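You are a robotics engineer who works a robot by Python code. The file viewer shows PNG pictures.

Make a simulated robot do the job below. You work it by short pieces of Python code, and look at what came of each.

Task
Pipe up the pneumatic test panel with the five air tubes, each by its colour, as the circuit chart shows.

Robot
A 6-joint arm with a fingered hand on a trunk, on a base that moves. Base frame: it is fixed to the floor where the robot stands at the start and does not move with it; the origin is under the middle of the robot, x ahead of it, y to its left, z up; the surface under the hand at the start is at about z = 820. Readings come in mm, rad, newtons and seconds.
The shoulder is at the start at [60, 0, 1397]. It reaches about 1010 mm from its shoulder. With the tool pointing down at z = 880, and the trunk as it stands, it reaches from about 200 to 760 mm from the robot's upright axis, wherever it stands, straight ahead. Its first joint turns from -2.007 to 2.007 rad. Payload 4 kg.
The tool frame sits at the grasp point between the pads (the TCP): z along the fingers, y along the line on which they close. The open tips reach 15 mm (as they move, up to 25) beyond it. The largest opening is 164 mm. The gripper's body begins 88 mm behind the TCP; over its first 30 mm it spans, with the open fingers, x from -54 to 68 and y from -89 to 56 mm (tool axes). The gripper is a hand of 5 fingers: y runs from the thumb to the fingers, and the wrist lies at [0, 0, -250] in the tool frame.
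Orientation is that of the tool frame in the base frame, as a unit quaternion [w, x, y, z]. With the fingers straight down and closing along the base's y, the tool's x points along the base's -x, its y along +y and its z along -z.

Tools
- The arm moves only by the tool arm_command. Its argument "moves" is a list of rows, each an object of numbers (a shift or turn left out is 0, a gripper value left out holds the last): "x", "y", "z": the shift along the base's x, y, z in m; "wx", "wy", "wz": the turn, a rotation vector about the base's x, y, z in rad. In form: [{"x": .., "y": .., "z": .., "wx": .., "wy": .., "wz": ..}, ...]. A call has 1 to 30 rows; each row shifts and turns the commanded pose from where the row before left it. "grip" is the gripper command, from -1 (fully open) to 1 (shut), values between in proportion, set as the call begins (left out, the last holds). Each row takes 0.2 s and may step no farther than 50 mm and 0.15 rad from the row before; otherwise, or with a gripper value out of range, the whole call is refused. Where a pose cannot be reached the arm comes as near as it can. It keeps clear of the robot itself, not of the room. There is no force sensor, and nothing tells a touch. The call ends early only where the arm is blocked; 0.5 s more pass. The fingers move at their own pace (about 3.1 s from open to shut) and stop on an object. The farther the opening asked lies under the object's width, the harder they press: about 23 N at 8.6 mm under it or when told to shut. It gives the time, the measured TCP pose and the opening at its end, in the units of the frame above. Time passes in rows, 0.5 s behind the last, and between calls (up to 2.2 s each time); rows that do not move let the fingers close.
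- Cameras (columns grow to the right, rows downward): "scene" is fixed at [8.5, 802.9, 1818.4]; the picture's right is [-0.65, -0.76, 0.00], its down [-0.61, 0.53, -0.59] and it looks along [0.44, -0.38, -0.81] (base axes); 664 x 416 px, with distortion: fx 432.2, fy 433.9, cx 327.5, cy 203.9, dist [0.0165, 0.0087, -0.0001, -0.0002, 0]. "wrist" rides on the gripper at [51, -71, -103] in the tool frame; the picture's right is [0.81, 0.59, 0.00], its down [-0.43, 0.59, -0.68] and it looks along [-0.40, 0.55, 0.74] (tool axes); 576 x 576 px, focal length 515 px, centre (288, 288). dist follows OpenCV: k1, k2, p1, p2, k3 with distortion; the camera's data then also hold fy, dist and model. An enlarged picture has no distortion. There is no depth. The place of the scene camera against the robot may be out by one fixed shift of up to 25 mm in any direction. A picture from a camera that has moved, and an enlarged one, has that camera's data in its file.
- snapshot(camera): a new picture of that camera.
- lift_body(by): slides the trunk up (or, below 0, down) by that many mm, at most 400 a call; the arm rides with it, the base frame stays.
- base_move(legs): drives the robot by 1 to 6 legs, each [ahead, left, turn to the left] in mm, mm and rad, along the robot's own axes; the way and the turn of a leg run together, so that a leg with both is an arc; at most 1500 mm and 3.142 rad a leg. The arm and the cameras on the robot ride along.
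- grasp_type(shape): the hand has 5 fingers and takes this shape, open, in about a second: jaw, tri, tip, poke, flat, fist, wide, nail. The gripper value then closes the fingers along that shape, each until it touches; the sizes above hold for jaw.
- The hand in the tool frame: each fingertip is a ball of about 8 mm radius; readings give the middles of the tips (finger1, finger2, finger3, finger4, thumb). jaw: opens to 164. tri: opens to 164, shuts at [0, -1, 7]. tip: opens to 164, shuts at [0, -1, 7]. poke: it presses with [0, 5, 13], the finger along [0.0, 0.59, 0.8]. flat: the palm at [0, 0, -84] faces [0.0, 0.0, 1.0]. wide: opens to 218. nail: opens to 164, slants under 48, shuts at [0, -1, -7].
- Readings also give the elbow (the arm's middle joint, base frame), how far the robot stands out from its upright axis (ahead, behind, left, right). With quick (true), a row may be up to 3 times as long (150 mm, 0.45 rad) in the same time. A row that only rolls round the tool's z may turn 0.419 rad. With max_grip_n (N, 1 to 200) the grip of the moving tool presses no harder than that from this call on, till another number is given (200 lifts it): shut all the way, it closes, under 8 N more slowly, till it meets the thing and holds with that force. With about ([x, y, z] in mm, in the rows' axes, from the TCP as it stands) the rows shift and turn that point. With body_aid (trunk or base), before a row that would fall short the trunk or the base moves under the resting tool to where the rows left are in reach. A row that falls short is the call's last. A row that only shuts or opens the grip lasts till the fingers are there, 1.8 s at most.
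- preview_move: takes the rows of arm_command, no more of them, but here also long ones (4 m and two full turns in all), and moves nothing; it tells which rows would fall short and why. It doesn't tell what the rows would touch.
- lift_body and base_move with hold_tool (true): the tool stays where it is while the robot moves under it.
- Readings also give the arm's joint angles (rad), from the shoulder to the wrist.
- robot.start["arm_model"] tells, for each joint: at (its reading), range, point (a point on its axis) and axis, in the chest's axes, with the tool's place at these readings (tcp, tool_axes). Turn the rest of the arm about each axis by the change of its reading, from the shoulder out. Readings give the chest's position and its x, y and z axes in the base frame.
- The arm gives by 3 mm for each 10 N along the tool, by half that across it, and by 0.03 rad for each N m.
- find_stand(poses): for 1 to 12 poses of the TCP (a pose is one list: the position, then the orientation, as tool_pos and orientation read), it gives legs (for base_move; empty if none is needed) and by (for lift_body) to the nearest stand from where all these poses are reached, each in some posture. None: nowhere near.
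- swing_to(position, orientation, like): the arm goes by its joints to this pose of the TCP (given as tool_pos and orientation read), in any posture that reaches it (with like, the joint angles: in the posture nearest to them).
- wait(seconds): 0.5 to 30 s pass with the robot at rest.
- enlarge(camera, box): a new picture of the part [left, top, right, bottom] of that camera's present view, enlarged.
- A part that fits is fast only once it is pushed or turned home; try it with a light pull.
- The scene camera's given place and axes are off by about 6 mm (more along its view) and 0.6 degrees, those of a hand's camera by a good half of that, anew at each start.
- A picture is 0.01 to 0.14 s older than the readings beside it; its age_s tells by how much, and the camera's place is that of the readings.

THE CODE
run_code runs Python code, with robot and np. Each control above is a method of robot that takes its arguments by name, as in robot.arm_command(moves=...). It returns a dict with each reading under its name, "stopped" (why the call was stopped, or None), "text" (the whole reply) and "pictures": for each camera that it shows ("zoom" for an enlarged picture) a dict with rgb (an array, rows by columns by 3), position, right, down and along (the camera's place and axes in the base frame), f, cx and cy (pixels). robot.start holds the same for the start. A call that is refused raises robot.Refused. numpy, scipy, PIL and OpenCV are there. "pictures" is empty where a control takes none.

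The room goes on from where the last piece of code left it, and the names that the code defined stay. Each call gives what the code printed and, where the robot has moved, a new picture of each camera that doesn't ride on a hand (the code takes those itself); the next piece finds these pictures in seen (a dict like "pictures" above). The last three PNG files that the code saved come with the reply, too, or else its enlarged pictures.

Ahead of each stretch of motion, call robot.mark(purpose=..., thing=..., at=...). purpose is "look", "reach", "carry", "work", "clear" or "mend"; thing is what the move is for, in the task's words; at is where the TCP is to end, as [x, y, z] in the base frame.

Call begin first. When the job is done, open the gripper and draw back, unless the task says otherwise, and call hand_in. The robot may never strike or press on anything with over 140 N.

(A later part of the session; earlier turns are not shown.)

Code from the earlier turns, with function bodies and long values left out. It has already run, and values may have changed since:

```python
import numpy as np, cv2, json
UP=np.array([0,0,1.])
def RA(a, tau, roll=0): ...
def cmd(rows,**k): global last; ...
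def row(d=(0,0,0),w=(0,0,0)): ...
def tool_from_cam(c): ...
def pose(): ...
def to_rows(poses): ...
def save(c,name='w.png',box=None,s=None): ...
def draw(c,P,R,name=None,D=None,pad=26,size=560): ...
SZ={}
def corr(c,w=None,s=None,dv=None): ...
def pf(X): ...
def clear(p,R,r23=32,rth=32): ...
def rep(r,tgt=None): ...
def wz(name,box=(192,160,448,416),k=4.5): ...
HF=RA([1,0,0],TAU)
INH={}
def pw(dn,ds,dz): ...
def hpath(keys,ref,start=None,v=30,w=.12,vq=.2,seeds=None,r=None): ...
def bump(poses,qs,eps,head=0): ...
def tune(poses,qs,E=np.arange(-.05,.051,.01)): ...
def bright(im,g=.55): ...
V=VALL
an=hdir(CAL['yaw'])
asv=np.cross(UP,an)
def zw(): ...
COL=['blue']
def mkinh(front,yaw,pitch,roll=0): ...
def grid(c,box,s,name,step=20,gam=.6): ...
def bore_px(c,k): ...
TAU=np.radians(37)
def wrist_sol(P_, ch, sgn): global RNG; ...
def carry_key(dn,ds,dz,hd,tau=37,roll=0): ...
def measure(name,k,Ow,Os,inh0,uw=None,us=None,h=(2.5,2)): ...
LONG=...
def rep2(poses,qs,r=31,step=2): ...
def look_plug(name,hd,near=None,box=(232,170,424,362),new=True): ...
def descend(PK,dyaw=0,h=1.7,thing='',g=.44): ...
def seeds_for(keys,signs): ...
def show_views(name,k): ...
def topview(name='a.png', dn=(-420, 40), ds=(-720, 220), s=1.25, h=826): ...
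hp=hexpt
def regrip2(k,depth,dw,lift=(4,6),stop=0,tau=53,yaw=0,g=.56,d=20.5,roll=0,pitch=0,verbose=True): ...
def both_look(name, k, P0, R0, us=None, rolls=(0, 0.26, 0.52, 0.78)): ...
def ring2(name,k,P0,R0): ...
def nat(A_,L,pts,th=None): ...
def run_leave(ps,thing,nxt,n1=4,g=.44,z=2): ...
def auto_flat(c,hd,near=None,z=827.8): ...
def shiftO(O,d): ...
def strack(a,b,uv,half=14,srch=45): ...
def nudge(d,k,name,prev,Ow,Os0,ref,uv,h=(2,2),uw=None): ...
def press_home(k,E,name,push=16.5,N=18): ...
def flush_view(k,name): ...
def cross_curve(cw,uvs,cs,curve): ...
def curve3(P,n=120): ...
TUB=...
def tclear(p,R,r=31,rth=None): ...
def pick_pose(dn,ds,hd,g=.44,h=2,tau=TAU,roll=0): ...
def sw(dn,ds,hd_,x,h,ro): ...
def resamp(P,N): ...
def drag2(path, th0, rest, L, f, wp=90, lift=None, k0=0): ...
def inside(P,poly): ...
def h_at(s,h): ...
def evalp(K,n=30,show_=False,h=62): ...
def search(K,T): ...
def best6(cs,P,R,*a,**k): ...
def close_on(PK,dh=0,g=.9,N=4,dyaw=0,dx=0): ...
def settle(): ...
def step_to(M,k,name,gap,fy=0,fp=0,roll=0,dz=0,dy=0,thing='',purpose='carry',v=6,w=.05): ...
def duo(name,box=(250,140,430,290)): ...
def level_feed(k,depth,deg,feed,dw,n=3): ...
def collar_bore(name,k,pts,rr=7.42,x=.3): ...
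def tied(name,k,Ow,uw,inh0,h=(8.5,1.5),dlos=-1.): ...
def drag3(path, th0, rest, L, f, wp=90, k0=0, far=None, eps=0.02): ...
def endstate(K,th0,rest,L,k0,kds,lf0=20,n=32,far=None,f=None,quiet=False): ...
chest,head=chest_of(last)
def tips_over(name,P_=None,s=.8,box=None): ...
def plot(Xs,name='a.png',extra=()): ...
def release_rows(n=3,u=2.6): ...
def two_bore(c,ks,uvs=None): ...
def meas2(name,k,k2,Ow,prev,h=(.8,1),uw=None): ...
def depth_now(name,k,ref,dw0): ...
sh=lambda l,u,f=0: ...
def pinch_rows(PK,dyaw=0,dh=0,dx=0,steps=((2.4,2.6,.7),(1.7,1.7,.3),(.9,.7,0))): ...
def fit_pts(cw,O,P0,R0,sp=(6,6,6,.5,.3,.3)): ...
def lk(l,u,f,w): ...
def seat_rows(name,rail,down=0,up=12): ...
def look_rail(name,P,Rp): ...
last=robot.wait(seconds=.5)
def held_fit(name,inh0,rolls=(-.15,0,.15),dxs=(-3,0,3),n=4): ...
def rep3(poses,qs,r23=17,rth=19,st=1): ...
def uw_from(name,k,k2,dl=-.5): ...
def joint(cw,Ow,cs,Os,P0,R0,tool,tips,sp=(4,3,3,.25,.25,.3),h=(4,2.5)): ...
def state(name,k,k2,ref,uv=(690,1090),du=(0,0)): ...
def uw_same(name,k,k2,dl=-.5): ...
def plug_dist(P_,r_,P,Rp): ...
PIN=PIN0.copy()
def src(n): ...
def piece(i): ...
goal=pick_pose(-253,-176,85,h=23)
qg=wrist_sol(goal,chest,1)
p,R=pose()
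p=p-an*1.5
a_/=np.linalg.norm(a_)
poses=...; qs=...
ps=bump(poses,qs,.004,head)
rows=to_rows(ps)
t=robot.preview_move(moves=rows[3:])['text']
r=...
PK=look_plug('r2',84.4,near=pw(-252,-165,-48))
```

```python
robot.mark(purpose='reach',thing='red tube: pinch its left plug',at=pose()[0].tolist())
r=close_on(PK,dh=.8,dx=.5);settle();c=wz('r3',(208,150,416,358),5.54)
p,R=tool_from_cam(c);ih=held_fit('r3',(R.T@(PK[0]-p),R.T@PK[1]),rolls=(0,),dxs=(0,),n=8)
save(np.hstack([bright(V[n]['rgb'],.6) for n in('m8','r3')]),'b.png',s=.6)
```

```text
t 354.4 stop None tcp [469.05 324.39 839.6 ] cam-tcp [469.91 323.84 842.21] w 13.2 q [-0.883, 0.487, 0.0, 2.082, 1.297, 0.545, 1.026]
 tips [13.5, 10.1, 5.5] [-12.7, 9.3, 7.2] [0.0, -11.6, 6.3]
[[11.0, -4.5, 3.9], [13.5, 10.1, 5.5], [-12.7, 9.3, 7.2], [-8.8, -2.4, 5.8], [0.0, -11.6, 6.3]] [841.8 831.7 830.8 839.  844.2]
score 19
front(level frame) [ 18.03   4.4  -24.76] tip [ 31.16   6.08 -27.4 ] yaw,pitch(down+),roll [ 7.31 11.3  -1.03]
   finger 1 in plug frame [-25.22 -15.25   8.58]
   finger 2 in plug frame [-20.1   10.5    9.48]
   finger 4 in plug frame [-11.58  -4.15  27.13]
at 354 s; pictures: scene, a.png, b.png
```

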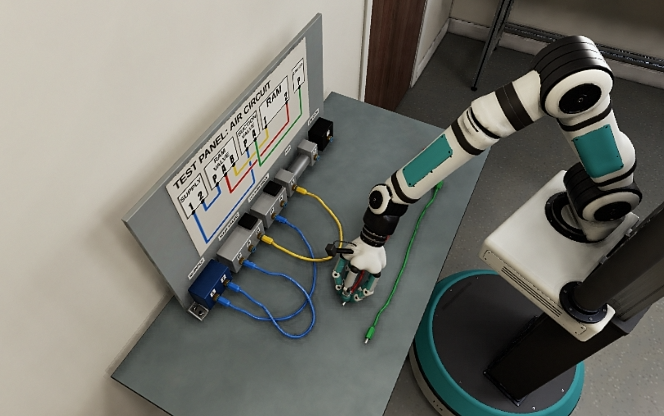

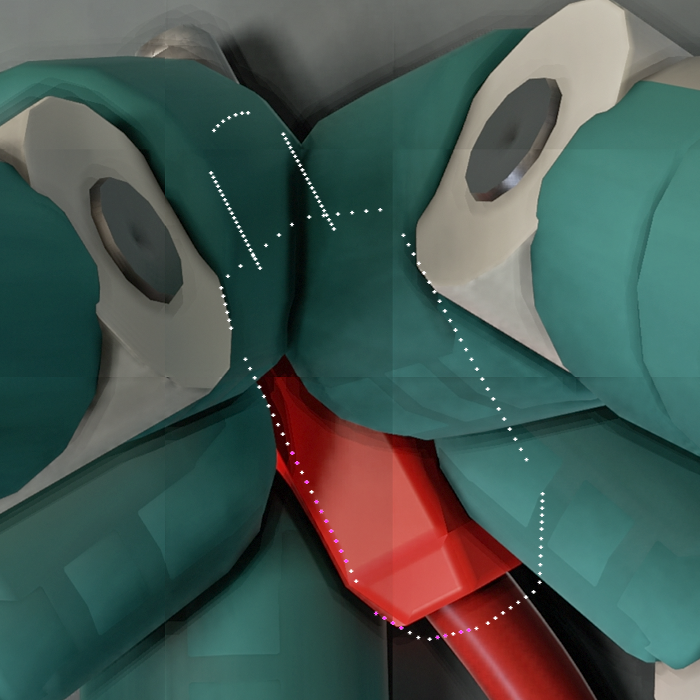

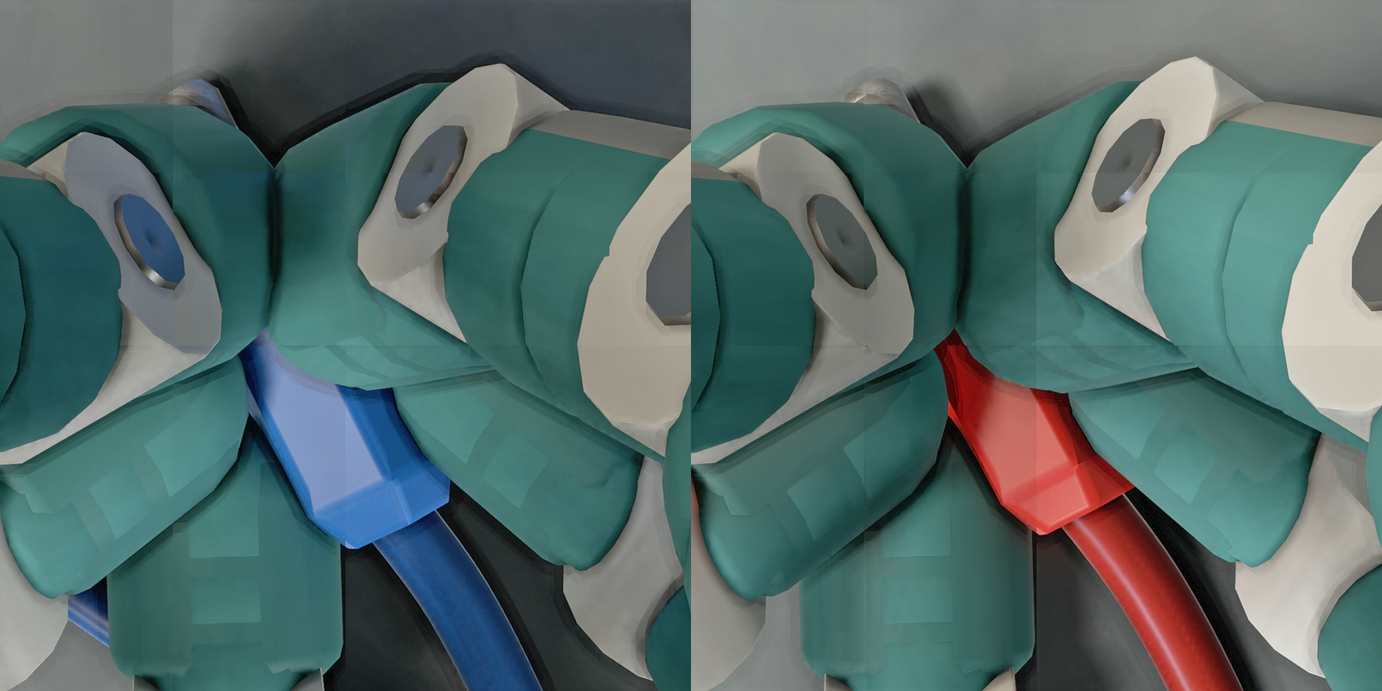

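```python
print(zw(),last['tool_pos'],pose()[0].round(1),V['r3']['read'][0],tool_from_cam(V['r3'])[0].round(1))
for n in('m3','m8','r3'): print(n,V[n]['tips'].tolist(),(V[n]['tips']@V[n]['read'][1].T+V[n]['read'][0])[1:3,2].round(1))
grid(V['r3'],(380,520,780,920),2.6,'a.png',20,.5)
c=V['r3'];cw=corr(c);save(draw(cw,PK[0],PK[1],size=800,pad=28),'b.png',s=1)
```

```text
[841.8 831.7 830.8 839.  844.2] [314.1, 476.0, 839.6] [315.1 475.8 842.2] [314.1 476.  839.6] [315.1 475.8 842.2]
m3 [[9.8, -3.3, 4.8], [12.3, 9.3, 6.3], [-12.6, 9.0, 5.8], [-11.1, -4.0, 4.8], [-0.7, -12.2, 4.7]] [828.4 829.1]
m8 [[10.4, -2.9, 5.3], [13.4, 10.4, 6.6], [-13.4, 10.4, 7.5], [-9.7, -3.5, 5.9], [-0.4, -11.5, 4.5]] [828.8 828. ]
r3 [[11.0, -4.5, 3.9], [13.5, 10.1, 5.5], [-12.7, 9.3, 7.2], [-8.8, -2.4, 5.8], [0.0, -11.6, 6.3]] [829.2 828.2]
at 354 s; pictures: a.png, b.png
```

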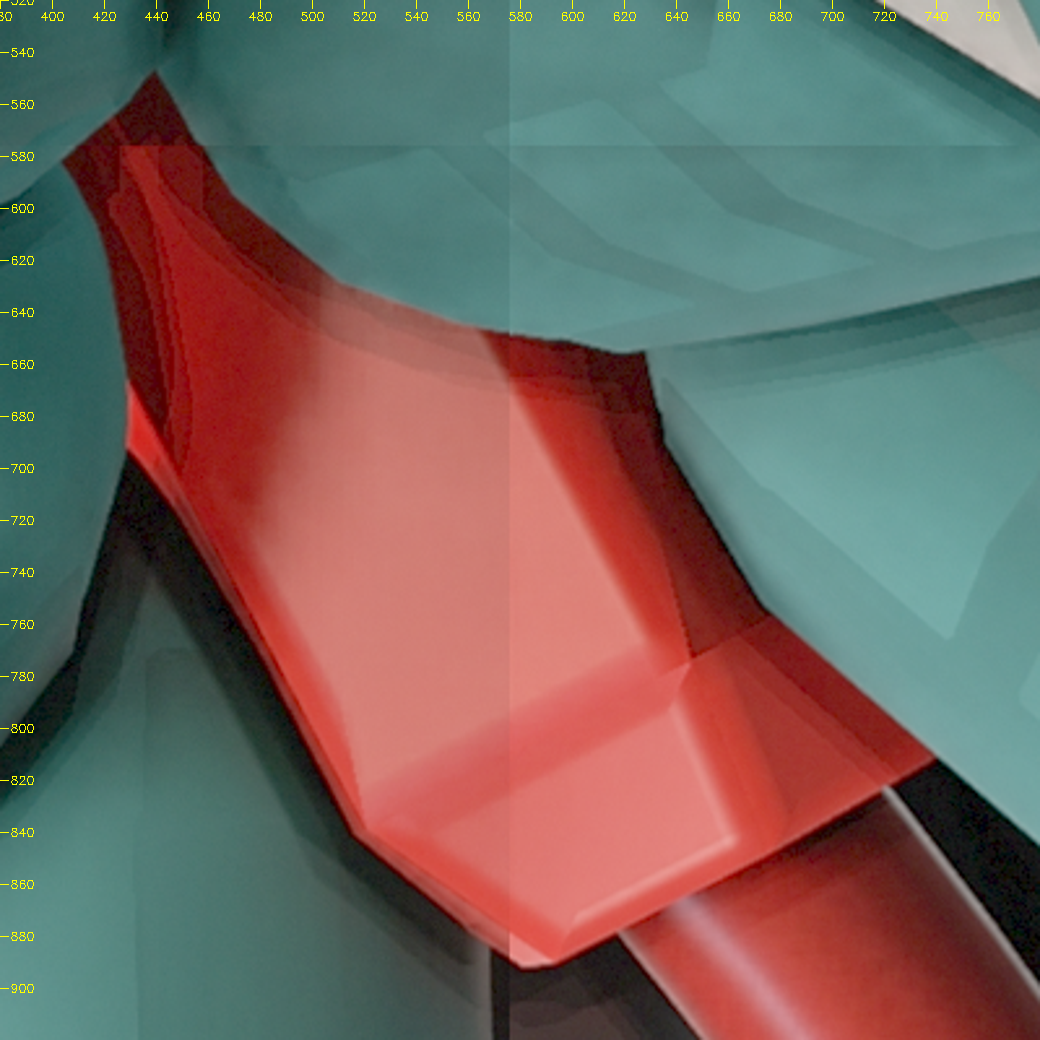

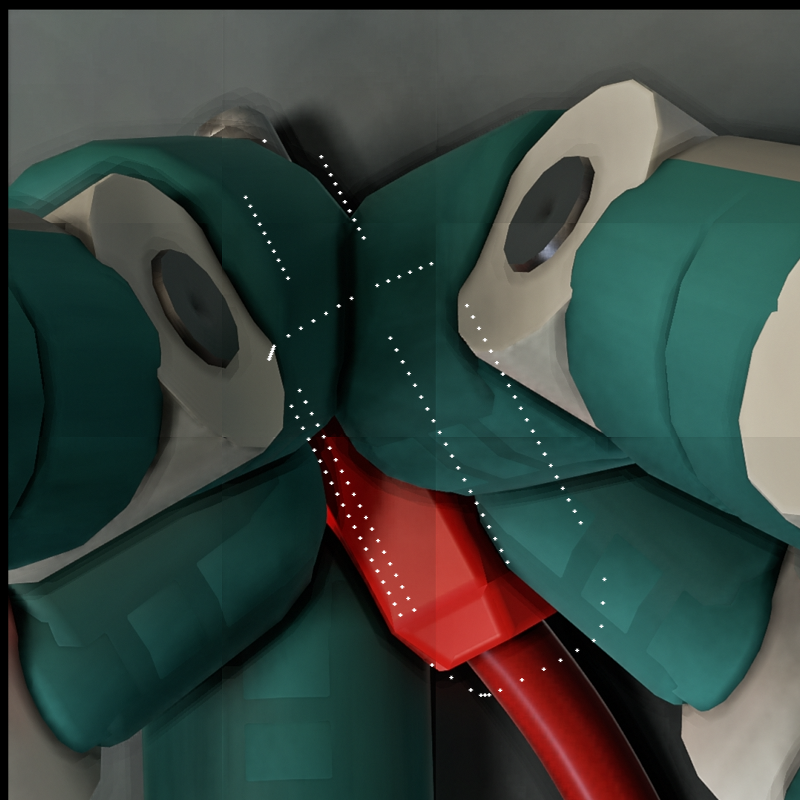

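```python
p,R=pose();m0=pf(p+R@PIN)[0];print(m0.round(1))
cur=np.array([(-253.5,-179),(-256,-215),(-257,-250),(-264,-310),(-272,-370),(-267,-450),(-261,-540),(-263,-590),(-256,-640),(-253,-682)],float)
thL,Lc=resamp(cur,20);print(Lc,np.degrees(thL).round(0))
restr=thL*.5+.5*np.radians(270);k0r=0.;free_tip=[True]
outs=[cur]
KS=([(-253,-172,84),(-170,-150,55),(-90,-140,22),(-45,-145,0)],
    [(-253,-172,84),(-170,-100,66),(-90,-70,48),(-56,-100,24),(-45,-145,0)],
    [(-253,-172,84),(-170,-80,68),(-80,-35,52),(-56,-75,32),(-50,-115,12),(-45,-145,0)],
    [(-253,-172,84),(-170,-60,70),(-75,-5,56),(-56,-60,34),(-50,-110,12),(-45,-145,0)],
    [(-253,-172,84),(-170,-40,72),(-70,30,60),(-56,-40,38),(-50,-105,14),(-45,-145,0)])
for K in KS:
    Ms,Fs,Hs,Xs,th=endstate(K,thL,restr,Lc,k0r,-145,lf0=30);outs.append(Xs[-3]);print('   R rear',Xs[-3][-1].round(0),np.degrees(th[-1]).round(0))
plot(outs,extra=[(np.array([(-335,-120),(-340,-250),(-327,-450),(-334,-580)]),(0,160,0))])
```

```text
[-252.9 -169.3  -45.8]
505.47215062858135 [265. 268. 268. 265. 262. 261. 262. 266. 272. 275. 277. 276. 275. 272. 267. 267. 274. 279. 278. 272.]
M [ 1.   0.1  1.   2.2  3.5  4.9  6.3  7.8  9.2 10.7 12.2 11.9] held M 11.7 F [-0.64 -1.12] -> free heading 16 F(n,s) [0.95 0.72]
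   R rear [-261. -562.] 259.0
M [1.  0.2 0.6 1.  1.6 2.  2.4 3.3 3.4 3.5 3.7 6.8] held M 7.3 F [-0.46 -0.43] -> free heading 8 F(n,s) [0.96 0.64]
   R rear [-259. -545.] 262.0
M [1.  0.4 0.6 1.  1.4 1.4 1.7 2.6 0.8 1.4 1.5 4.2] held M 4.7 F [-0.35 -0.1 ] -> free heading 4 F(n,s) [0.9  0.53]
   R rear [-257. -529.] 267.0
M [1.  0.4 0.6 0.8 1.  0.7 0.9 0.9 0.  0.5 0.2 2.5] held M 3.1 F [-0.3   0.07] -> free heading 2 F(n,s) [0.72 0.43]
   R rear [-255. -514.] 272.0
M [ 1.   0.4  0.5  0.5  0.5  0.1  0.3  0.1 -0.8 -0.9 -1.3  1.1] held M 1.6 F [-0.27  0.21] -> free heading 1 F(n,s) [0.23 0.32]
   R rear [-254. -499.] 276.0
at 354 s; pictures: a.png
```

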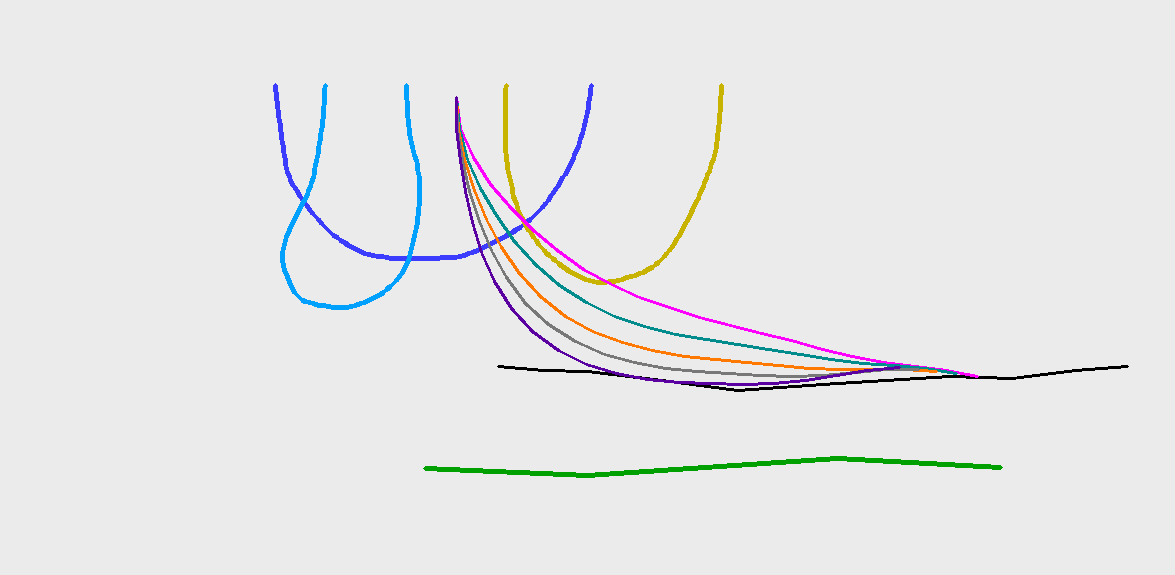

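```python
KK=[(-247,-158,-30,83,40),(-222,-122,3,78,48),(-170,-70,20,69,51),(-110,-30,22,60,52),(-72,-18,22,52,52),(-57,-65,22,33,52),(-52,-112,17,12,50),(-49,-138,8,3,47),(-46,-145,-3,0,45)]
for K in KK:
    g_=carry_key(*K);print(K,[wrist_sol(g_,chest,sg)[4:].round(2).tolist() for sg in(1,-1)],tclear(*g_,16,12)[:3],clear(*g_,16,12))
Ms,Fs,Hs,Xs,th=endstate([(-253,-172,84)]+[(K[0],K[1],K[3]) for K in KK[1:]],thL,restr,Lc,k0r,-145,lf0=30)
```

```text
(-247, -158, -30, 83, 40) [[1.35, 0.56, 1.02], [4.49, -0.56, 4.16]] (np.float64(41.0), 'f2', 'y') (np.float64(164.2), 'f1', 'VB')
(-222, -122, 3, 78, 48) [[1.58, 0.59, 0.92], [4.72, -0.59, 4.06]] (np.float64(35.7), 'f1', 'b2') (np.float64(151.9), 'f1', 'VB')
(-170, -70, 20, 69, 51) [[1.72, 0.47, 0.98], [-1.42, -0.47, 4.12]] (np.float64(21.6), 'f2', 'b2') (np.float64(112.4), 'f1', 'VP')
(-110, -30, 22, 60, 52) [[1.77, 0.33, 1.1], [-1.37, -0.33, 4.24]] (np.float64(16.6), 'f2', 'b2') (np.float64(62.9), 'f1', 'S2')
(-72, -18, 22, 52, 52) [[1.78, 0.2, 1.2], [-1.36, -0.2, 4.34]] (np.float64(11.9), 'f2', 'b2') (np.float64(33.8), 'f2', 'S2')
(-57, -65, 22, 33, 52) [[3.87, 0.13, -0.66], [0.73, -0.13, 2.48]] (np.float64(13.1), 'f2', 'b2') (np.float64(30.3), 'f2', 'VP')
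(-52, -112, 17, 12, 50) [[4.74, 0.39, -1.25], [1.6, -0.39, 1.9]] (np.float64(6.5), 'f3', 'b2') (np.float64(21.3), 'f4', 'VP')
(-49, -138, 8, 3, 47) [[-1.32, 0.49, -1.36], [1.82, -0.49, 1.79]] (np.float64(3.2), 'f3', 'b2') (np.float64(17.2), 'f4', 'VP')
(-46, -145, -3, 0, 45) [[-1.22, 0.52, -1.41], [1.92, -0.52, 1.73]] (np.float64(-2.1), 'f3', 'b2') (np.float64(13.9), 'f1', 'VB')
M [1.  0.4 0.6 0.9 1.2 1.3 1.5 2.5 0.4 0.8 0.5 3.3] held M 3.8 F [-0.35 -0.02] -> free heading 3 F(n,s) [0.83 0.48]
at 354 s; pictures: none, as the robot has not moved
```

```python
TUB['b2']=curve3([(-28,-40,0),(-100,-31,-6),(-165,-4,-16),(-205,-14,-26),(-218,-42,-28),(-203,-83,-24),(-165,-115,-17),(-126,-123,-12),(-94,-121,-8),(-60,-109,-2),(-28,-105,0)])
keys=[carry_key(*KK[0]),carry_key(*KK[1]),carry_key(*KK[2]),carry_key(*KK[3]),carry_key(-72,-18,23,52,52),pw(-57,-65,24),carry_key(-52,-112,20,12,50),carry_key(-49,-139,11,3,46),carry_key(-46,-145,-2,0,43)]
sd=seeds_for(keys,[1,1,1,1,1,0,-1,-1,-1])
poses,qs=hpath(keys,PIN,seeds=sd,v=26,w=.11,vq=.22)
rep3(poses,qs,16,12)
ps=tune(poses,qs,np.arange(-.02,.021,.004))
```

```text
[[1.35, 0.56, 1.02], [1.58, 0.59, 0.92], [1.72, 0.47, 0.98], [1.77, 0.33, 1.1], [1.77, 0.2, 1.21], None, [1.61, -0.39, 1.88], [1.88, -0.49, 1.72], [2.02, -0.52, 1.62]]
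0 [-253. -169.  -46.] hd 85 pitch 0 roll -0 [1.28 0.55 1.05] 37.2 f2 y 168.5
1 [-251. -165.  -39.] hd 84 pitch 1 roll -0 [1.3  0.55 1.04] 38.6 f2 y 166.8
2 [-245. -155.  -27.] hd 83 pitch 4 roll -0 [1.37 0.56 1.01] 42.2 f2 y 163.2
3 [-236. -140.  -11.] hd 81 pitch 7 roll -0 [1.47 0.58 0.96] 42.1 f1 b2 158.3
4 [-223. -124.    2.] hd 78 pitch 11 roll -0 [1.57 0.58 0.92] 34.3 f2 b2 152.5
5 [-209. -106.   10.] hd 75 pitch 13 roll 0 [1.64 0.57 0.93] 24.0 f2 b2 142.2
6 [-192.  -90.   16.] hd 72 pitch 13 roll 0 [1.68 0.53 0.95] 23.1 f2 b2 129.1
7 [-175.  -74.   20.] hd 70 pitch 14 roll 0 [1.72 0.48 0.97] 25.4 f2 b2 115.8
8 [-156.  -59.   21.] hd 67 pitch 14 roll -0 [1.74 0.44 1.  ] 27.1 f2 b2 102.5
9 [-137.  -45.   21.] hd 64 pitch 15 roll -0 [1.76 0.4  1.04] 28.3 f2 b2 86.1
10 [-116.  -33.   22.] hd 61 pitch 15 roll 0 [1.77 0.34 1.09] 19.2 f2 b2 67.6
11 [-94. -23.  22.] hd 57 pitch 15 roll -0 [1.77 0.29 1.14] 15.2 f2 b2 51.0
12 [-73. -18.  23.] hd 52 pitch 15 roll -0 [1.77 0.21 1.21] 13.5 f2 b2 34.9
13 [-64. -25.  23.] hd 47 pitch 14 roll 1 [1.76 0.13 1.29] 13.5 f2 b2 27.0
14 [-61. -37.  24.] hd 41 pitch 13 roll 2 [1.74 0.05 1.39] 15.1 f2 b2 25.0
15 [-58. -55.  24.] hd 33 pitch 12 roll 3 [ 1.71 -0.05  1.54] 18.3 f3 b2 30.0
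16 [-57. -67.  24.] hd 27 pitch 11 roll 3 [ 1.68 -0.12  1.63] 18.6 f2 b2 31.2
17 [-55. -78.  24.] hd 22 pitch 11 roll 3 [ 1.66 -0.2   1.73] 14.8 f2 b2 25.4
18 [-54. -92.  23.] hd 17 pitch 12 roll 2 [ 1.63 -0.29  1.82] 12.4 f2 b2 21.8
19 [ -52. -108.   21.] hd 13 pitch 13 roll 1 [ 1.61 -0.38  1.88] 12.3 f3 b2 22.3
20 [ -51. -126.   17.] hd 8 pitch 12 roll -1 [ 1.71 -0.44  1.83] 8.3 f3 b2 20.4
21 [ -49. -137.   12.] hd 4 pitch 9 roll -0 [ 1.86 -0.48  1.74] 6.7 f3 b2 19.6
22 [ -47. -143.    5.] hd 1 pitch 7 roll 0 [ 1.96 -0.51  1.67] 3.0 f3 b2 17.1
23 [ -46. -145.   -2.] hd 0 pitch 6 roll 0 [ 2.02 -0.52  1.62] -1.1 f3 b2 14.0
ok eps [0.0, 0.004, 0.008, 0.012]
at 354 s; pictures: scene
```

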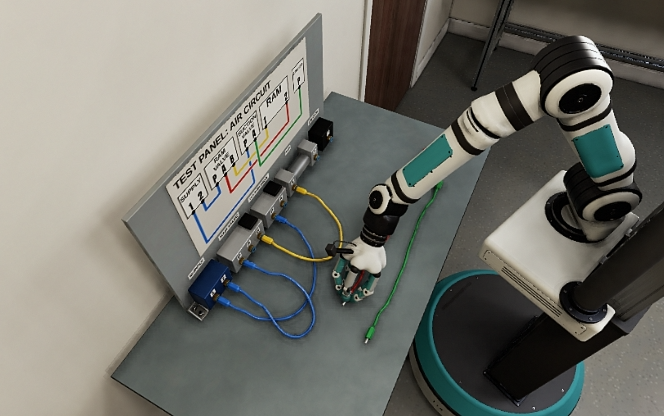

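```python
keys[-1]=carry_key(-46,-145,0.5,0,44);keys[-2]=carry_key(-49,-139,13,3,47)
poses,qs=hpath(keys,PIN,seeds=sd,v=26,w=.11,vq=.22);ps=tune(poses,qs,np.arange(-.02,.021,.004))
robot.mark(purpose='carry',thing='red tube to '+LONG['VA'],at=ps[-1][0].tolist())
r=cmd(to_rows(ps));rep(r,ps[-1]);settle();show_views('r4','VA')
```

```text
ok eps [0.0, 0.004, 0.008, 0.012]
t 359.2 stop None tcp [680.52 345.27 886.2 ] cam-tcp [680.51 344.15 887.51] w 12.3 q [-1.1, 0.724, 0.0, 1.566, 1.963, -0.527, 1.691]
 tips [10.7, 8.6, 7.1] [-11.8, 10.2, 6.8] [0.0, -11.6, 6.3]
 err [ 1.11  2.68 -1.38] rot(mrad) [ 0.68 -4.9  -6.97]
bores [320.5  189.22] [308.82 198.96]
at 360 s; pictures: scene, a.png, b.png
```

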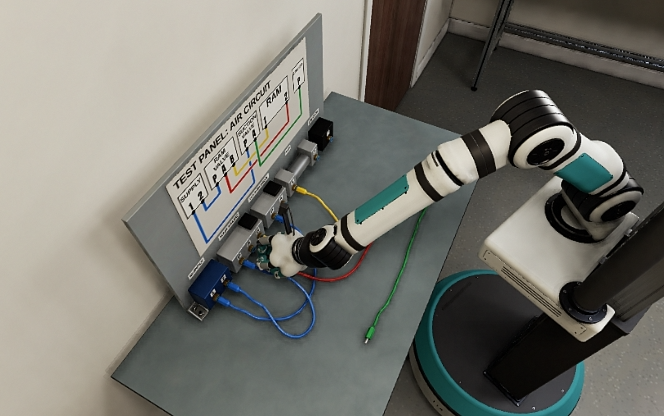

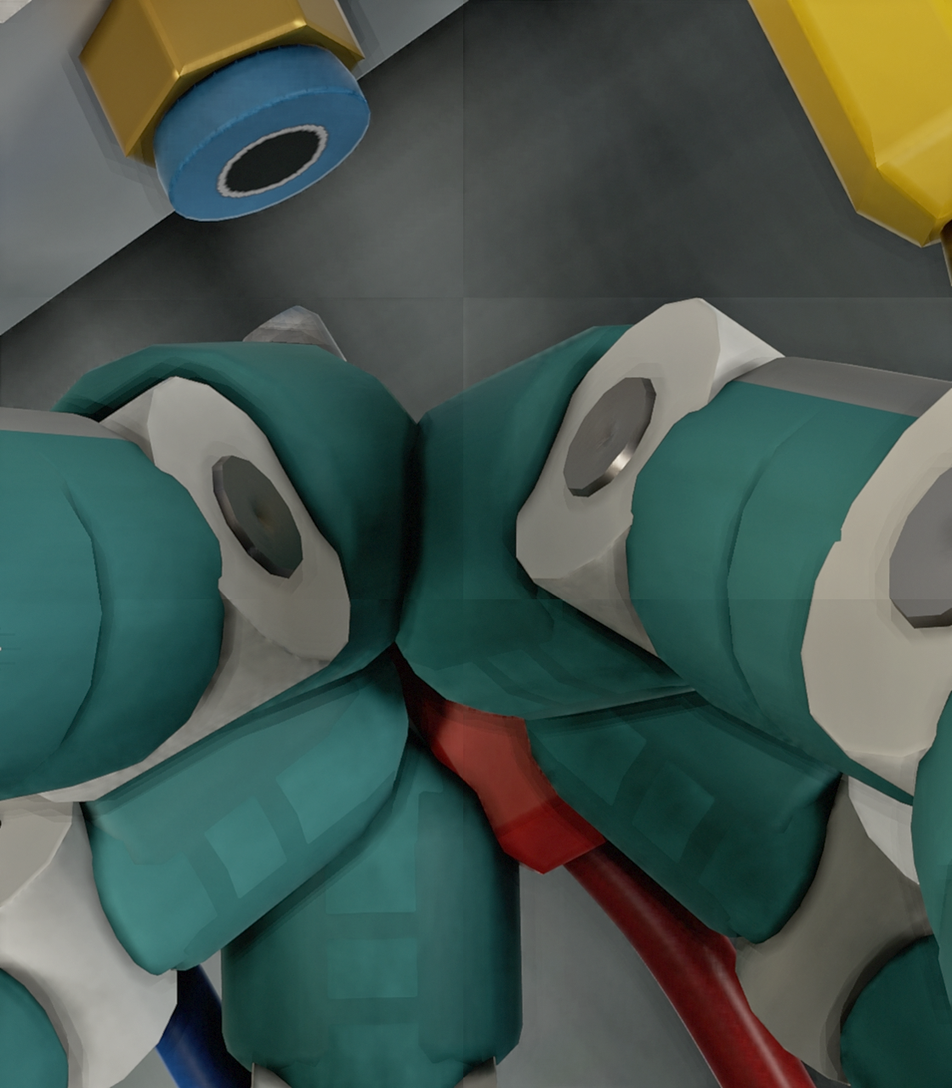

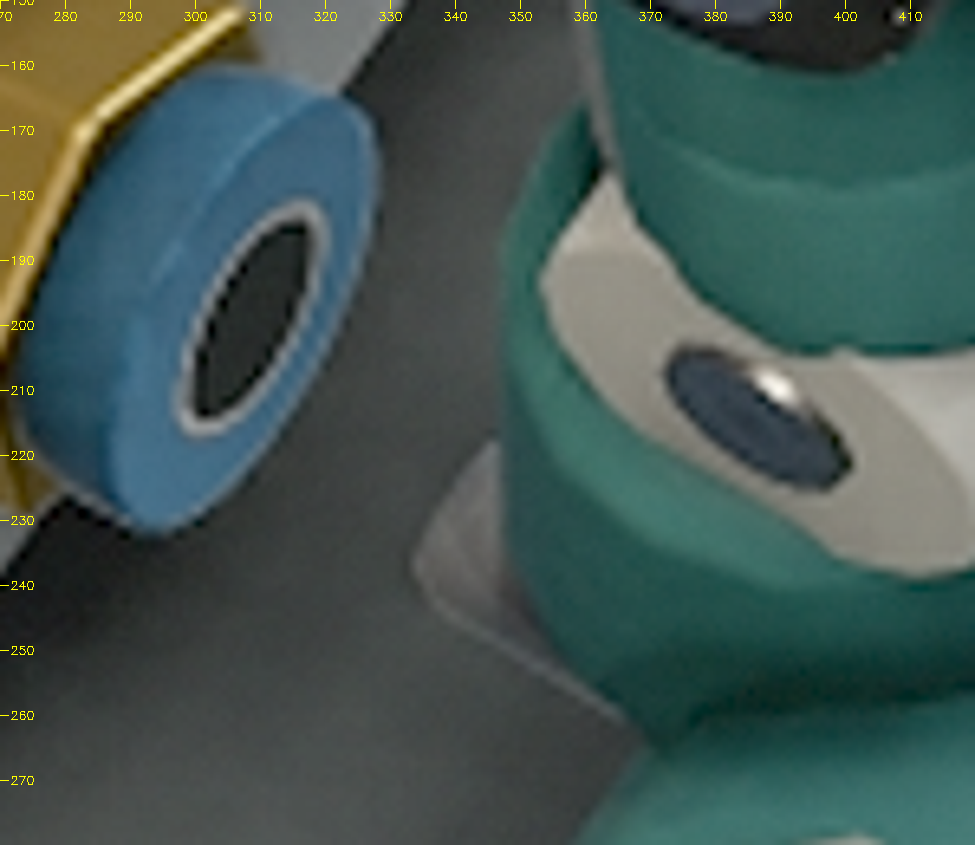

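```python
c=V['r4'];grid(c,(440,730,800,1110),3,'a.png',20,.45);grid(c,(270,330,450,450),6,'b.png',10,.5);save(bright(SZ['r4']['rgb'],.7),'c.png',s=1.6);print(SZ['r4']['rgb'].shape)
```

```text
(415, 664, 3)
at 360 s; pictures: a.png, b.png, c.png
```

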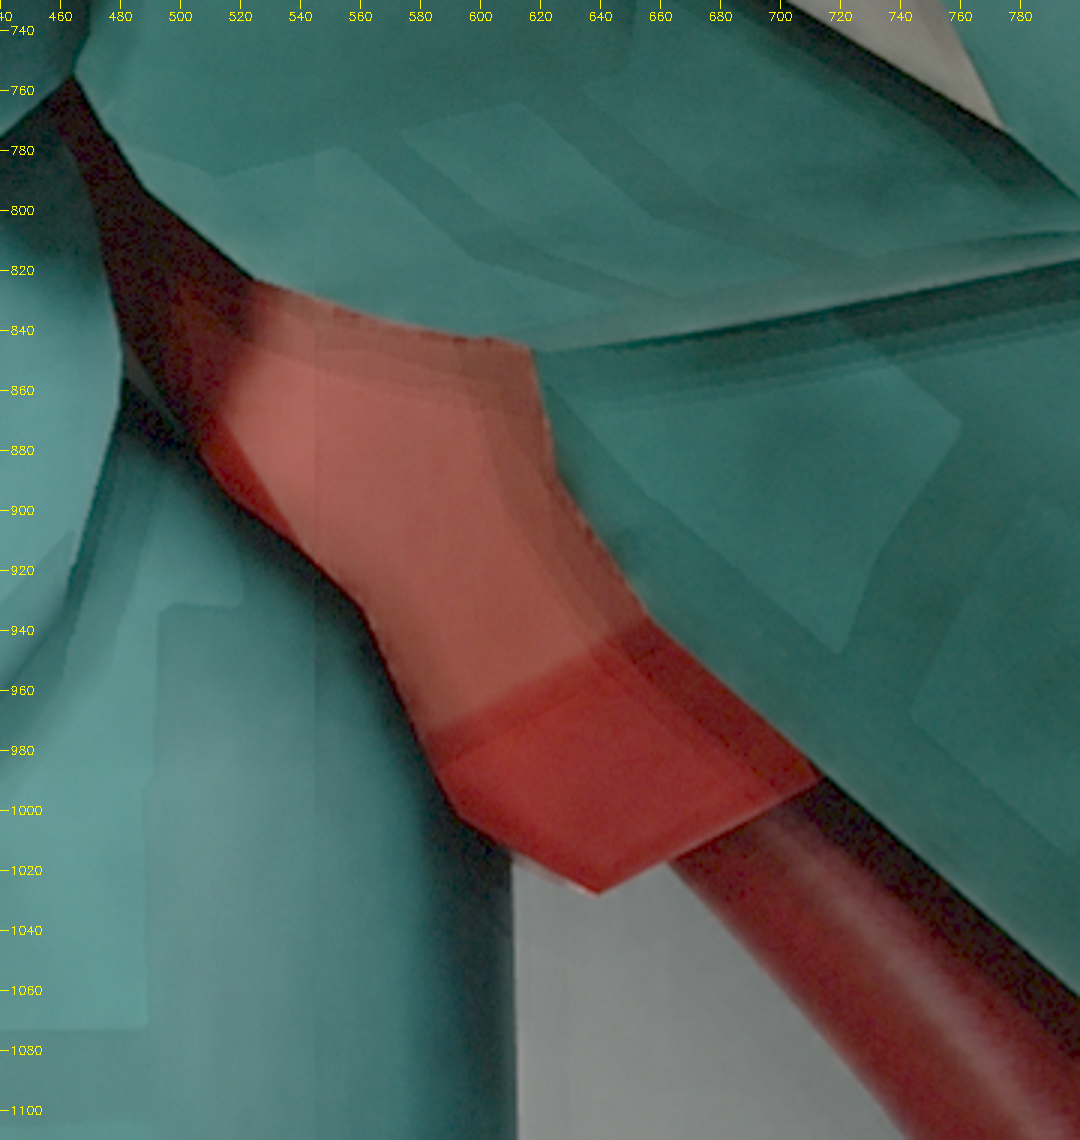

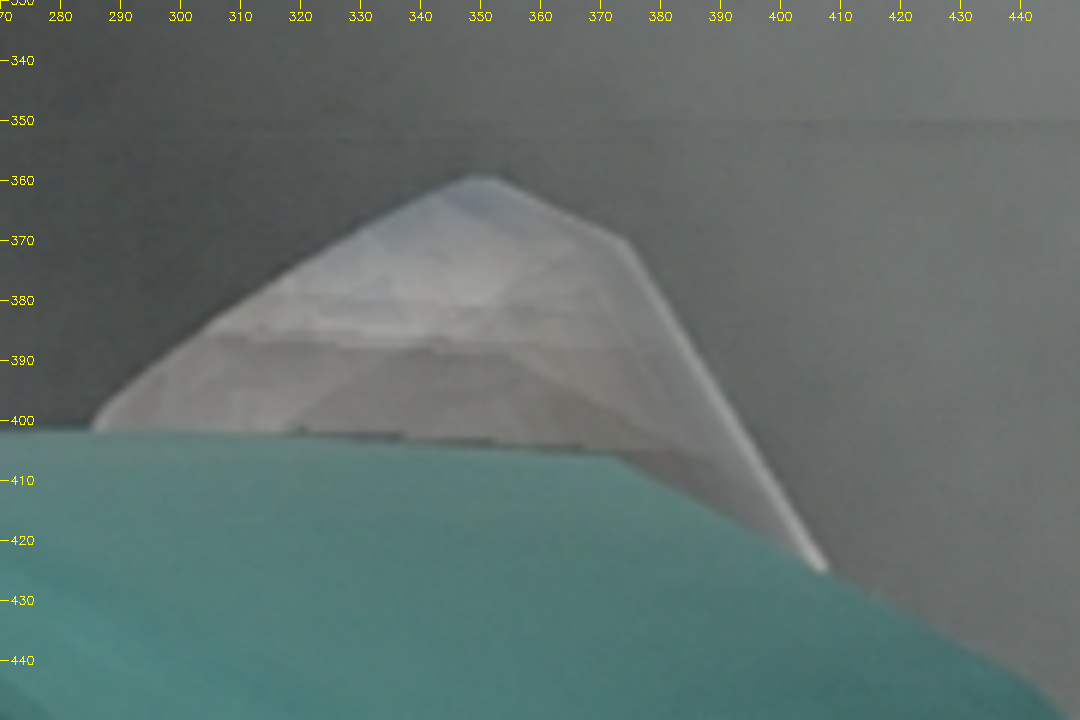

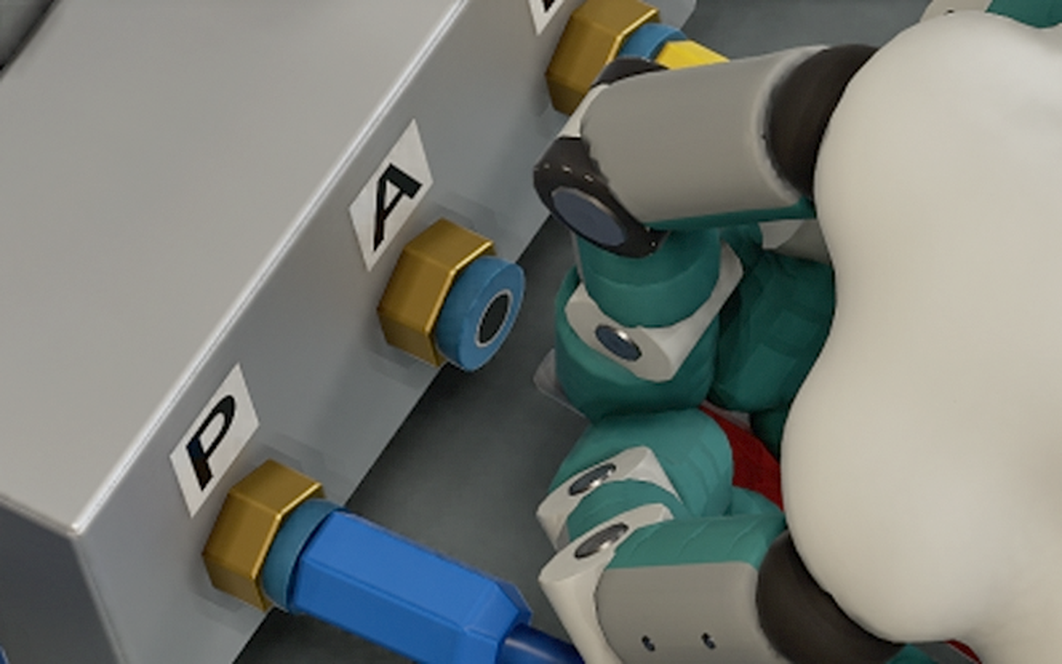

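```python
Ow=[('p',hp(-28,60,5),(640,1027),1.5),('l',(hp(-24,60),hp(0,60)),[(505,862),(536,906)],3),('l',(hp(-24,60),hp(-24,120)),[(590,975),(650,944)],3),('l',(hp(-28,60,5),hp(-28,120,5)),[(665,1015.5),(710,991)],1.5),('l',(hp(-28,60,5),hp(-24,60)),[(612,1014)],4),('s',1,[(381,380),(405,419.5)],1.2),('e',(325,371),1.5)]
Os=[('s',-1,[(340,245.7),(362,258.5)],.6),('e',(339,226.5),1.)]
M=measure('r4','VA',Ow,Os,mkinh((19,.5,-13),0,-12),h=(4,2.5))
cf=wz('r4f',(0,0,576,384),3);print(bore_px(cf,'VA'));save(bright(cf['rgb'],.7),'b.png',s=.6)
```

```text
bore px [320.5 189.2] offset [-0.2  0.4  0. ]
res [ 0.3  1.3 -0.5  0.9 -1.4 -0.4  0.2  0.8 -1.1 -0.4 -0.  -1.   0.9 -0.3 -0.   0.1 -0.1  0.9  0.7 -0.1  0.1 -2.6 -0.4  0.6]
sd [0.11 0.29 0.71 0.04 0.03 0.01 0.34] dlos -2.64
tip rel port (in,left,up) [-10.6   4.2   2.6] yaw(left+),pitch(down+),roll [  1.3 -10.8   9.8]
front(level frame) [ 19.93   1.52 -12.12] tip [33.05  1.91 -8.98] yaw,pitch(down+),roll [  1.69 -13.44   9.72]
   finger 1 in plug frame [-20.15 -10.46   7.7 ]
   finger 2 in plug frame [-21.01  11.61   3.12]
   finger 4 in plug frame [-3.46  1.68 17.56]
[768.38 413.44]
at 360 s; pictures: a.png, b.png
```

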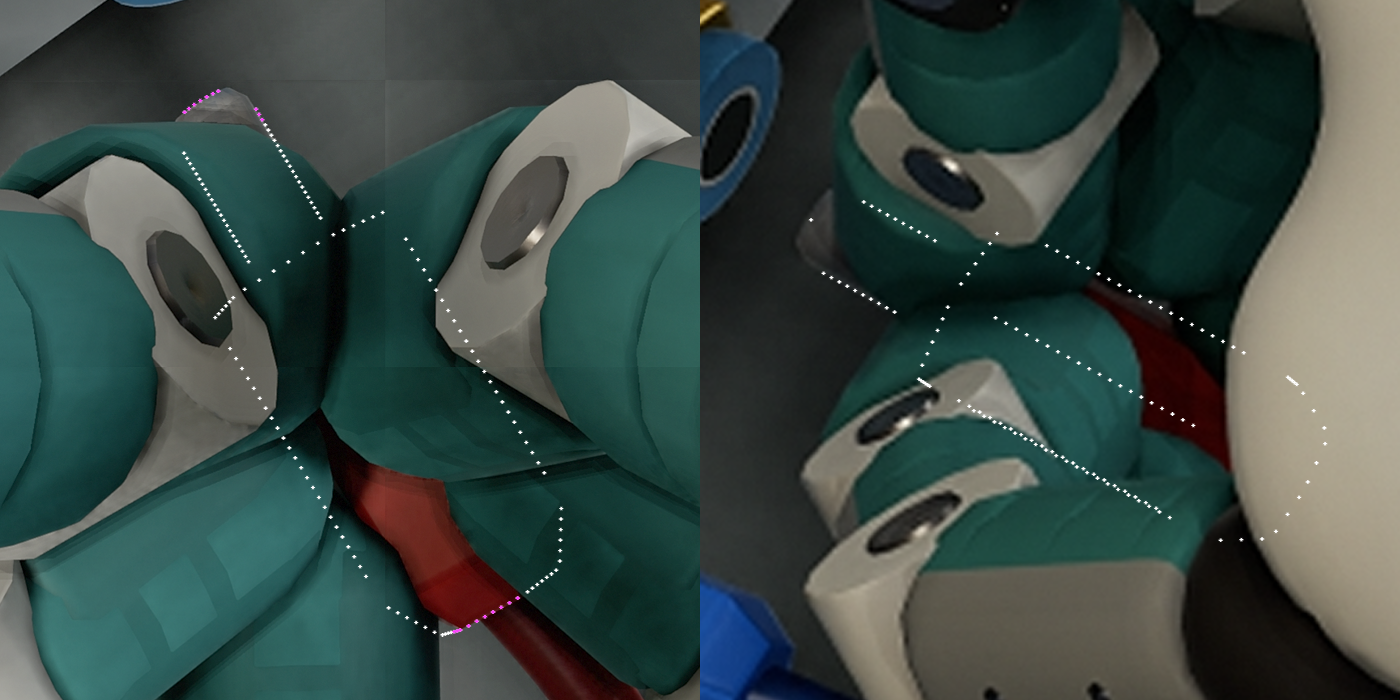

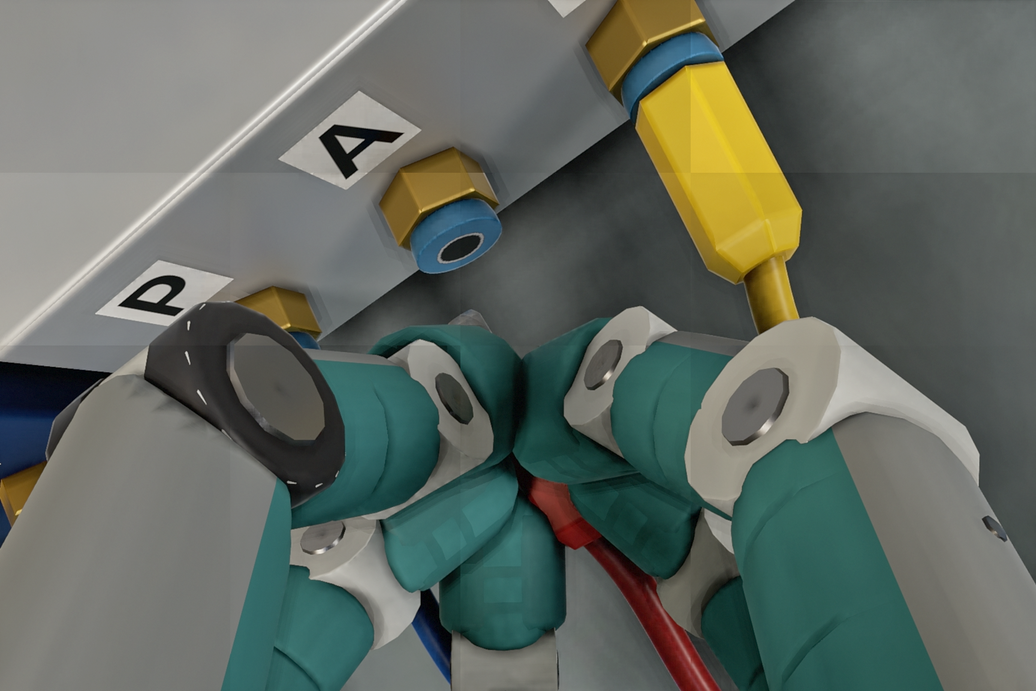

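```python
o=[]
for n,c_ in V.items():
    if 'tips' in c_ and 'read' in c_:
        t=c_['tips'];sp_=np.linalg.norm(t[1]-t[2]);m=pf(c_['read'][0]+c_['read'][1]@PIN)[0]
        if sp_<29 and m[0]>-60 and not n.endswith('f'): o.append('%s %.1f (%.0f,%.0f,%.0f) t%.0f'%(n,sp_,*m,np.degrees(np.arccos(-c_['read'][1][2,2]))))
print('; '.join(o))
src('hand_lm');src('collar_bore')
grid(V['r4f'],(1000,40,1400,520),2.2,'a.png',20,.6)
```

```text
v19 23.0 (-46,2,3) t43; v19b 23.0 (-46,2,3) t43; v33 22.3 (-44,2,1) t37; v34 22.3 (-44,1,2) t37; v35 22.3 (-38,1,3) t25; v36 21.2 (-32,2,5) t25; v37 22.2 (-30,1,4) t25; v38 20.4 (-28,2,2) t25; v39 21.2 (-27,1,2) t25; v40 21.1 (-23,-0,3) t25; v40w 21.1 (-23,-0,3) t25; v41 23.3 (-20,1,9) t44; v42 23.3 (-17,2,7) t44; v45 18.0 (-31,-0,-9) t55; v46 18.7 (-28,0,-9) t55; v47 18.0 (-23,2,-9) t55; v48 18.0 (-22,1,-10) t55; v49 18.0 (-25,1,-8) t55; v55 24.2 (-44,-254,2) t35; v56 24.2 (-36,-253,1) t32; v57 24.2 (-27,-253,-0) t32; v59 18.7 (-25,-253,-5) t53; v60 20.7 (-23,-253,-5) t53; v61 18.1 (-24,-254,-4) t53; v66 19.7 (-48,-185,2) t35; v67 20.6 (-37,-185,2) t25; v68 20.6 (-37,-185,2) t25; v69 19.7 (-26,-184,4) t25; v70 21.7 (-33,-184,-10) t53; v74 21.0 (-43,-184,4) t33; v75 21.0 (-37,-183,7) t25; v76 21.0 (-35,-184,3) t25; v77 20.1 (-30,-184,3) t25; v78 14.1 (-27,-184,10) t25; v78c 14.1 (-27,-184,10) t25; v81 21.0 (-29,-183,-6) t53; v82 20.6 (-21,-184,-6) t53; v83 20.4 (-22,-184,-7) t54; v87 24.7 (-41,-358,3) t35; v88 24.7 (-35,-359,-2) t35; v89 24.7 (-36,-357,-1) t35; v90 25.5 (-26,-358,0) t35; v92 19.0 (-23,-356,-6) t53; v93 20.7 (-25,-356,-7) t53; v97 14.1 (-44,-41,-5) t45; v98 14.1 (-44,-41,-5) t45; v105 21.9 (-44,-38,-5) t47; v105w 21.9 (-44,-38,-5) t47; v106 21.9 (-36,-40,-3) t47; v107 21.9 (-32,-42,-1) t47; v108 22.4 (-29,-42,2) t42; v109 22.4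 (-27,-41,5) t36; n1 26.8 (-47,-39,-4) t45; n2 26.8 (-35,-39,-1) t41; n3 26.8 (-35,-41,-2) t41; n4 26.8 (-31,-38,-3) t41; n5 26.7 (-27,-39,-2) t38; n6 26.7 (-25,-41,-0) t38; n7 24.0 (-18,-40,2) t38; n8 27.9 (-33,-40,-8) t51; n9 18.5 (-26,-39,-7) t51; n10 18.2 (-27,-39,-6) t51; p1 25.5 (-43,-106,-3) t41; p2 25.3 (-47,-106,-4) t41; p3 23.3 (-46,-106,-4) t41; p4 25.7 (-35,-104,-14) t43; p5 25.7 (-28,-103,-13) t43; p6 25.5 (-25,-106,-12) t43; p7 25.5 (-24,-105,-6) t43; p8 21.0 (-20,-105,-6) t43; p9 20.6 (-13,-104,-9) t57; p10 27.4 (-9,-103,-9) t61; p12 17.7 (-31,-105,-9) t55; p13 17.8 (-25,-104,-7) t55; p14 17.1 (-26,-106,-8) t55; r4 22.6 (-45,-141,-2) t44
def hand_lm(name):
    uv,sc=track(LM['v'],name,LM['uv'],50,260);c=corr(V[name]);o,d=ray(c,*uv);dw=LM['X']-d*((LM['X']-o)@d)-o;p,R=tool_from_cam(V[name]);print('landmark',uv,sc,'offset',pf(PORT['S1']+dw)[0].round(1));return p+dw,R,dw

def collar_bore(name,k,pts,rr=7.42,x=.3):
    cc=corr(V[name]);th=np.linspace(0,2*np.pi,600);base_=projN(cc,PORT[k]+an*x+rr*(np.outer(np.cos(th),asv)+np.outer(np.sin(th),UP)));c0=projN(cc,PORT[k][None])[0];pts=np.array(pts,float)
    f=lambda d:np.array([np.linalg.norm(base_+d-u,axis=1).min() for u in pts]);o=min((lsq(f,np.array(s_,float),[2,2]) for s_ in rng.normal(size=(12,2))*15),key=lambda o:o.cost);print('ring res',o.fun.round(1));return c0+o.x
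at 360 s; pictures: a.png
```

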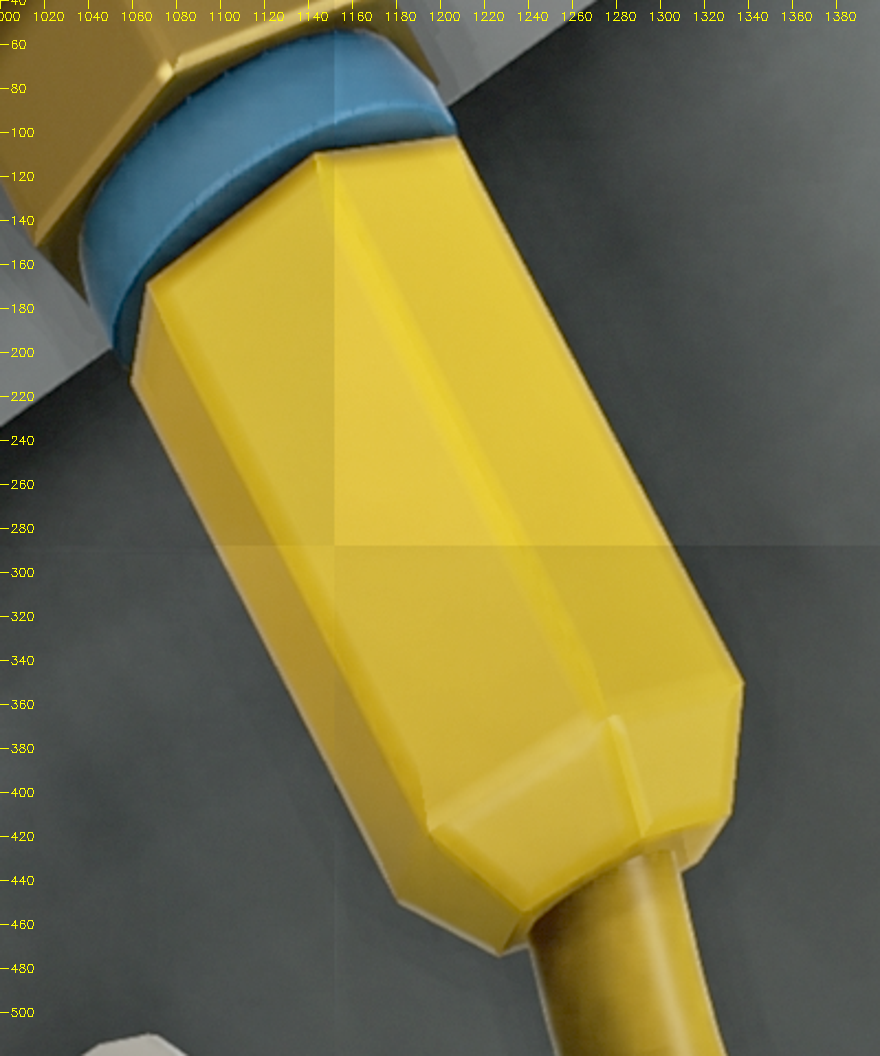

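```python
u2=collar_bore('r4f','VB',[(1052.5,196),(1056,180),(1071,154),(1100,123),(1140,97),(1175,87.5),(1198,92)]);print(u2)
dl=two_bore(V['r4f'],('VA','VB'),[None,u2])
print(pf(V['r4']['read'][0])-pf(tool_from_cam(V['r4'])[0]))
M1=measure('r4','VA',Ow,[],INH['r4'],h=(5,1.2))
```

```text
ring res [0.3 1.6 0.9 1.4 2.4 0.3 3. ]
[1131.95  154.77]
[array([768.4, 413.4]), array([1131.9,  154.8])]
offset [-0.52  0.15  0.68] dlos -0.75 miss [np.float64(0.0), np.float64(0.0)] los [ 0.4   0.3  -0.86]
[[-0.26  0.87 -1.02]]
bore px [320.5 189.2] offset [-0.2  0.4  0. ]
res [ 0.3  1.3 -0.6  0.8 -0.9  0.2  0.4  1.1 -1.2 -0.2  0.1 -0.  -0.  -0.   0.1  0.   0.1  0.   0.  -0.2  0. ]
sd [0.23 0.24 1.15 0.04 0.03 0.01 0.95] dlos 0.04
tip rel port (in,left,up) [-9.5  5.1 -0.1] yaw(left+),pitch(down+),roll [ 1.8 -9.4 10. ]
front(level frame) [ 19.9    1.56 -12.21] tip [33.1   2.07 -9.4 ] yaw,pitch(down+),roll [  2.2  -12.03   9.88]
   finger 1 in plug frame [-20.35 -10.35   7.32]
   finger 2 in plug frame [-20.98  11.7    2.62]
   finger 4 in plug frame [-3.86  1.76 17.54]
at 360 s; pictures: a.png
```

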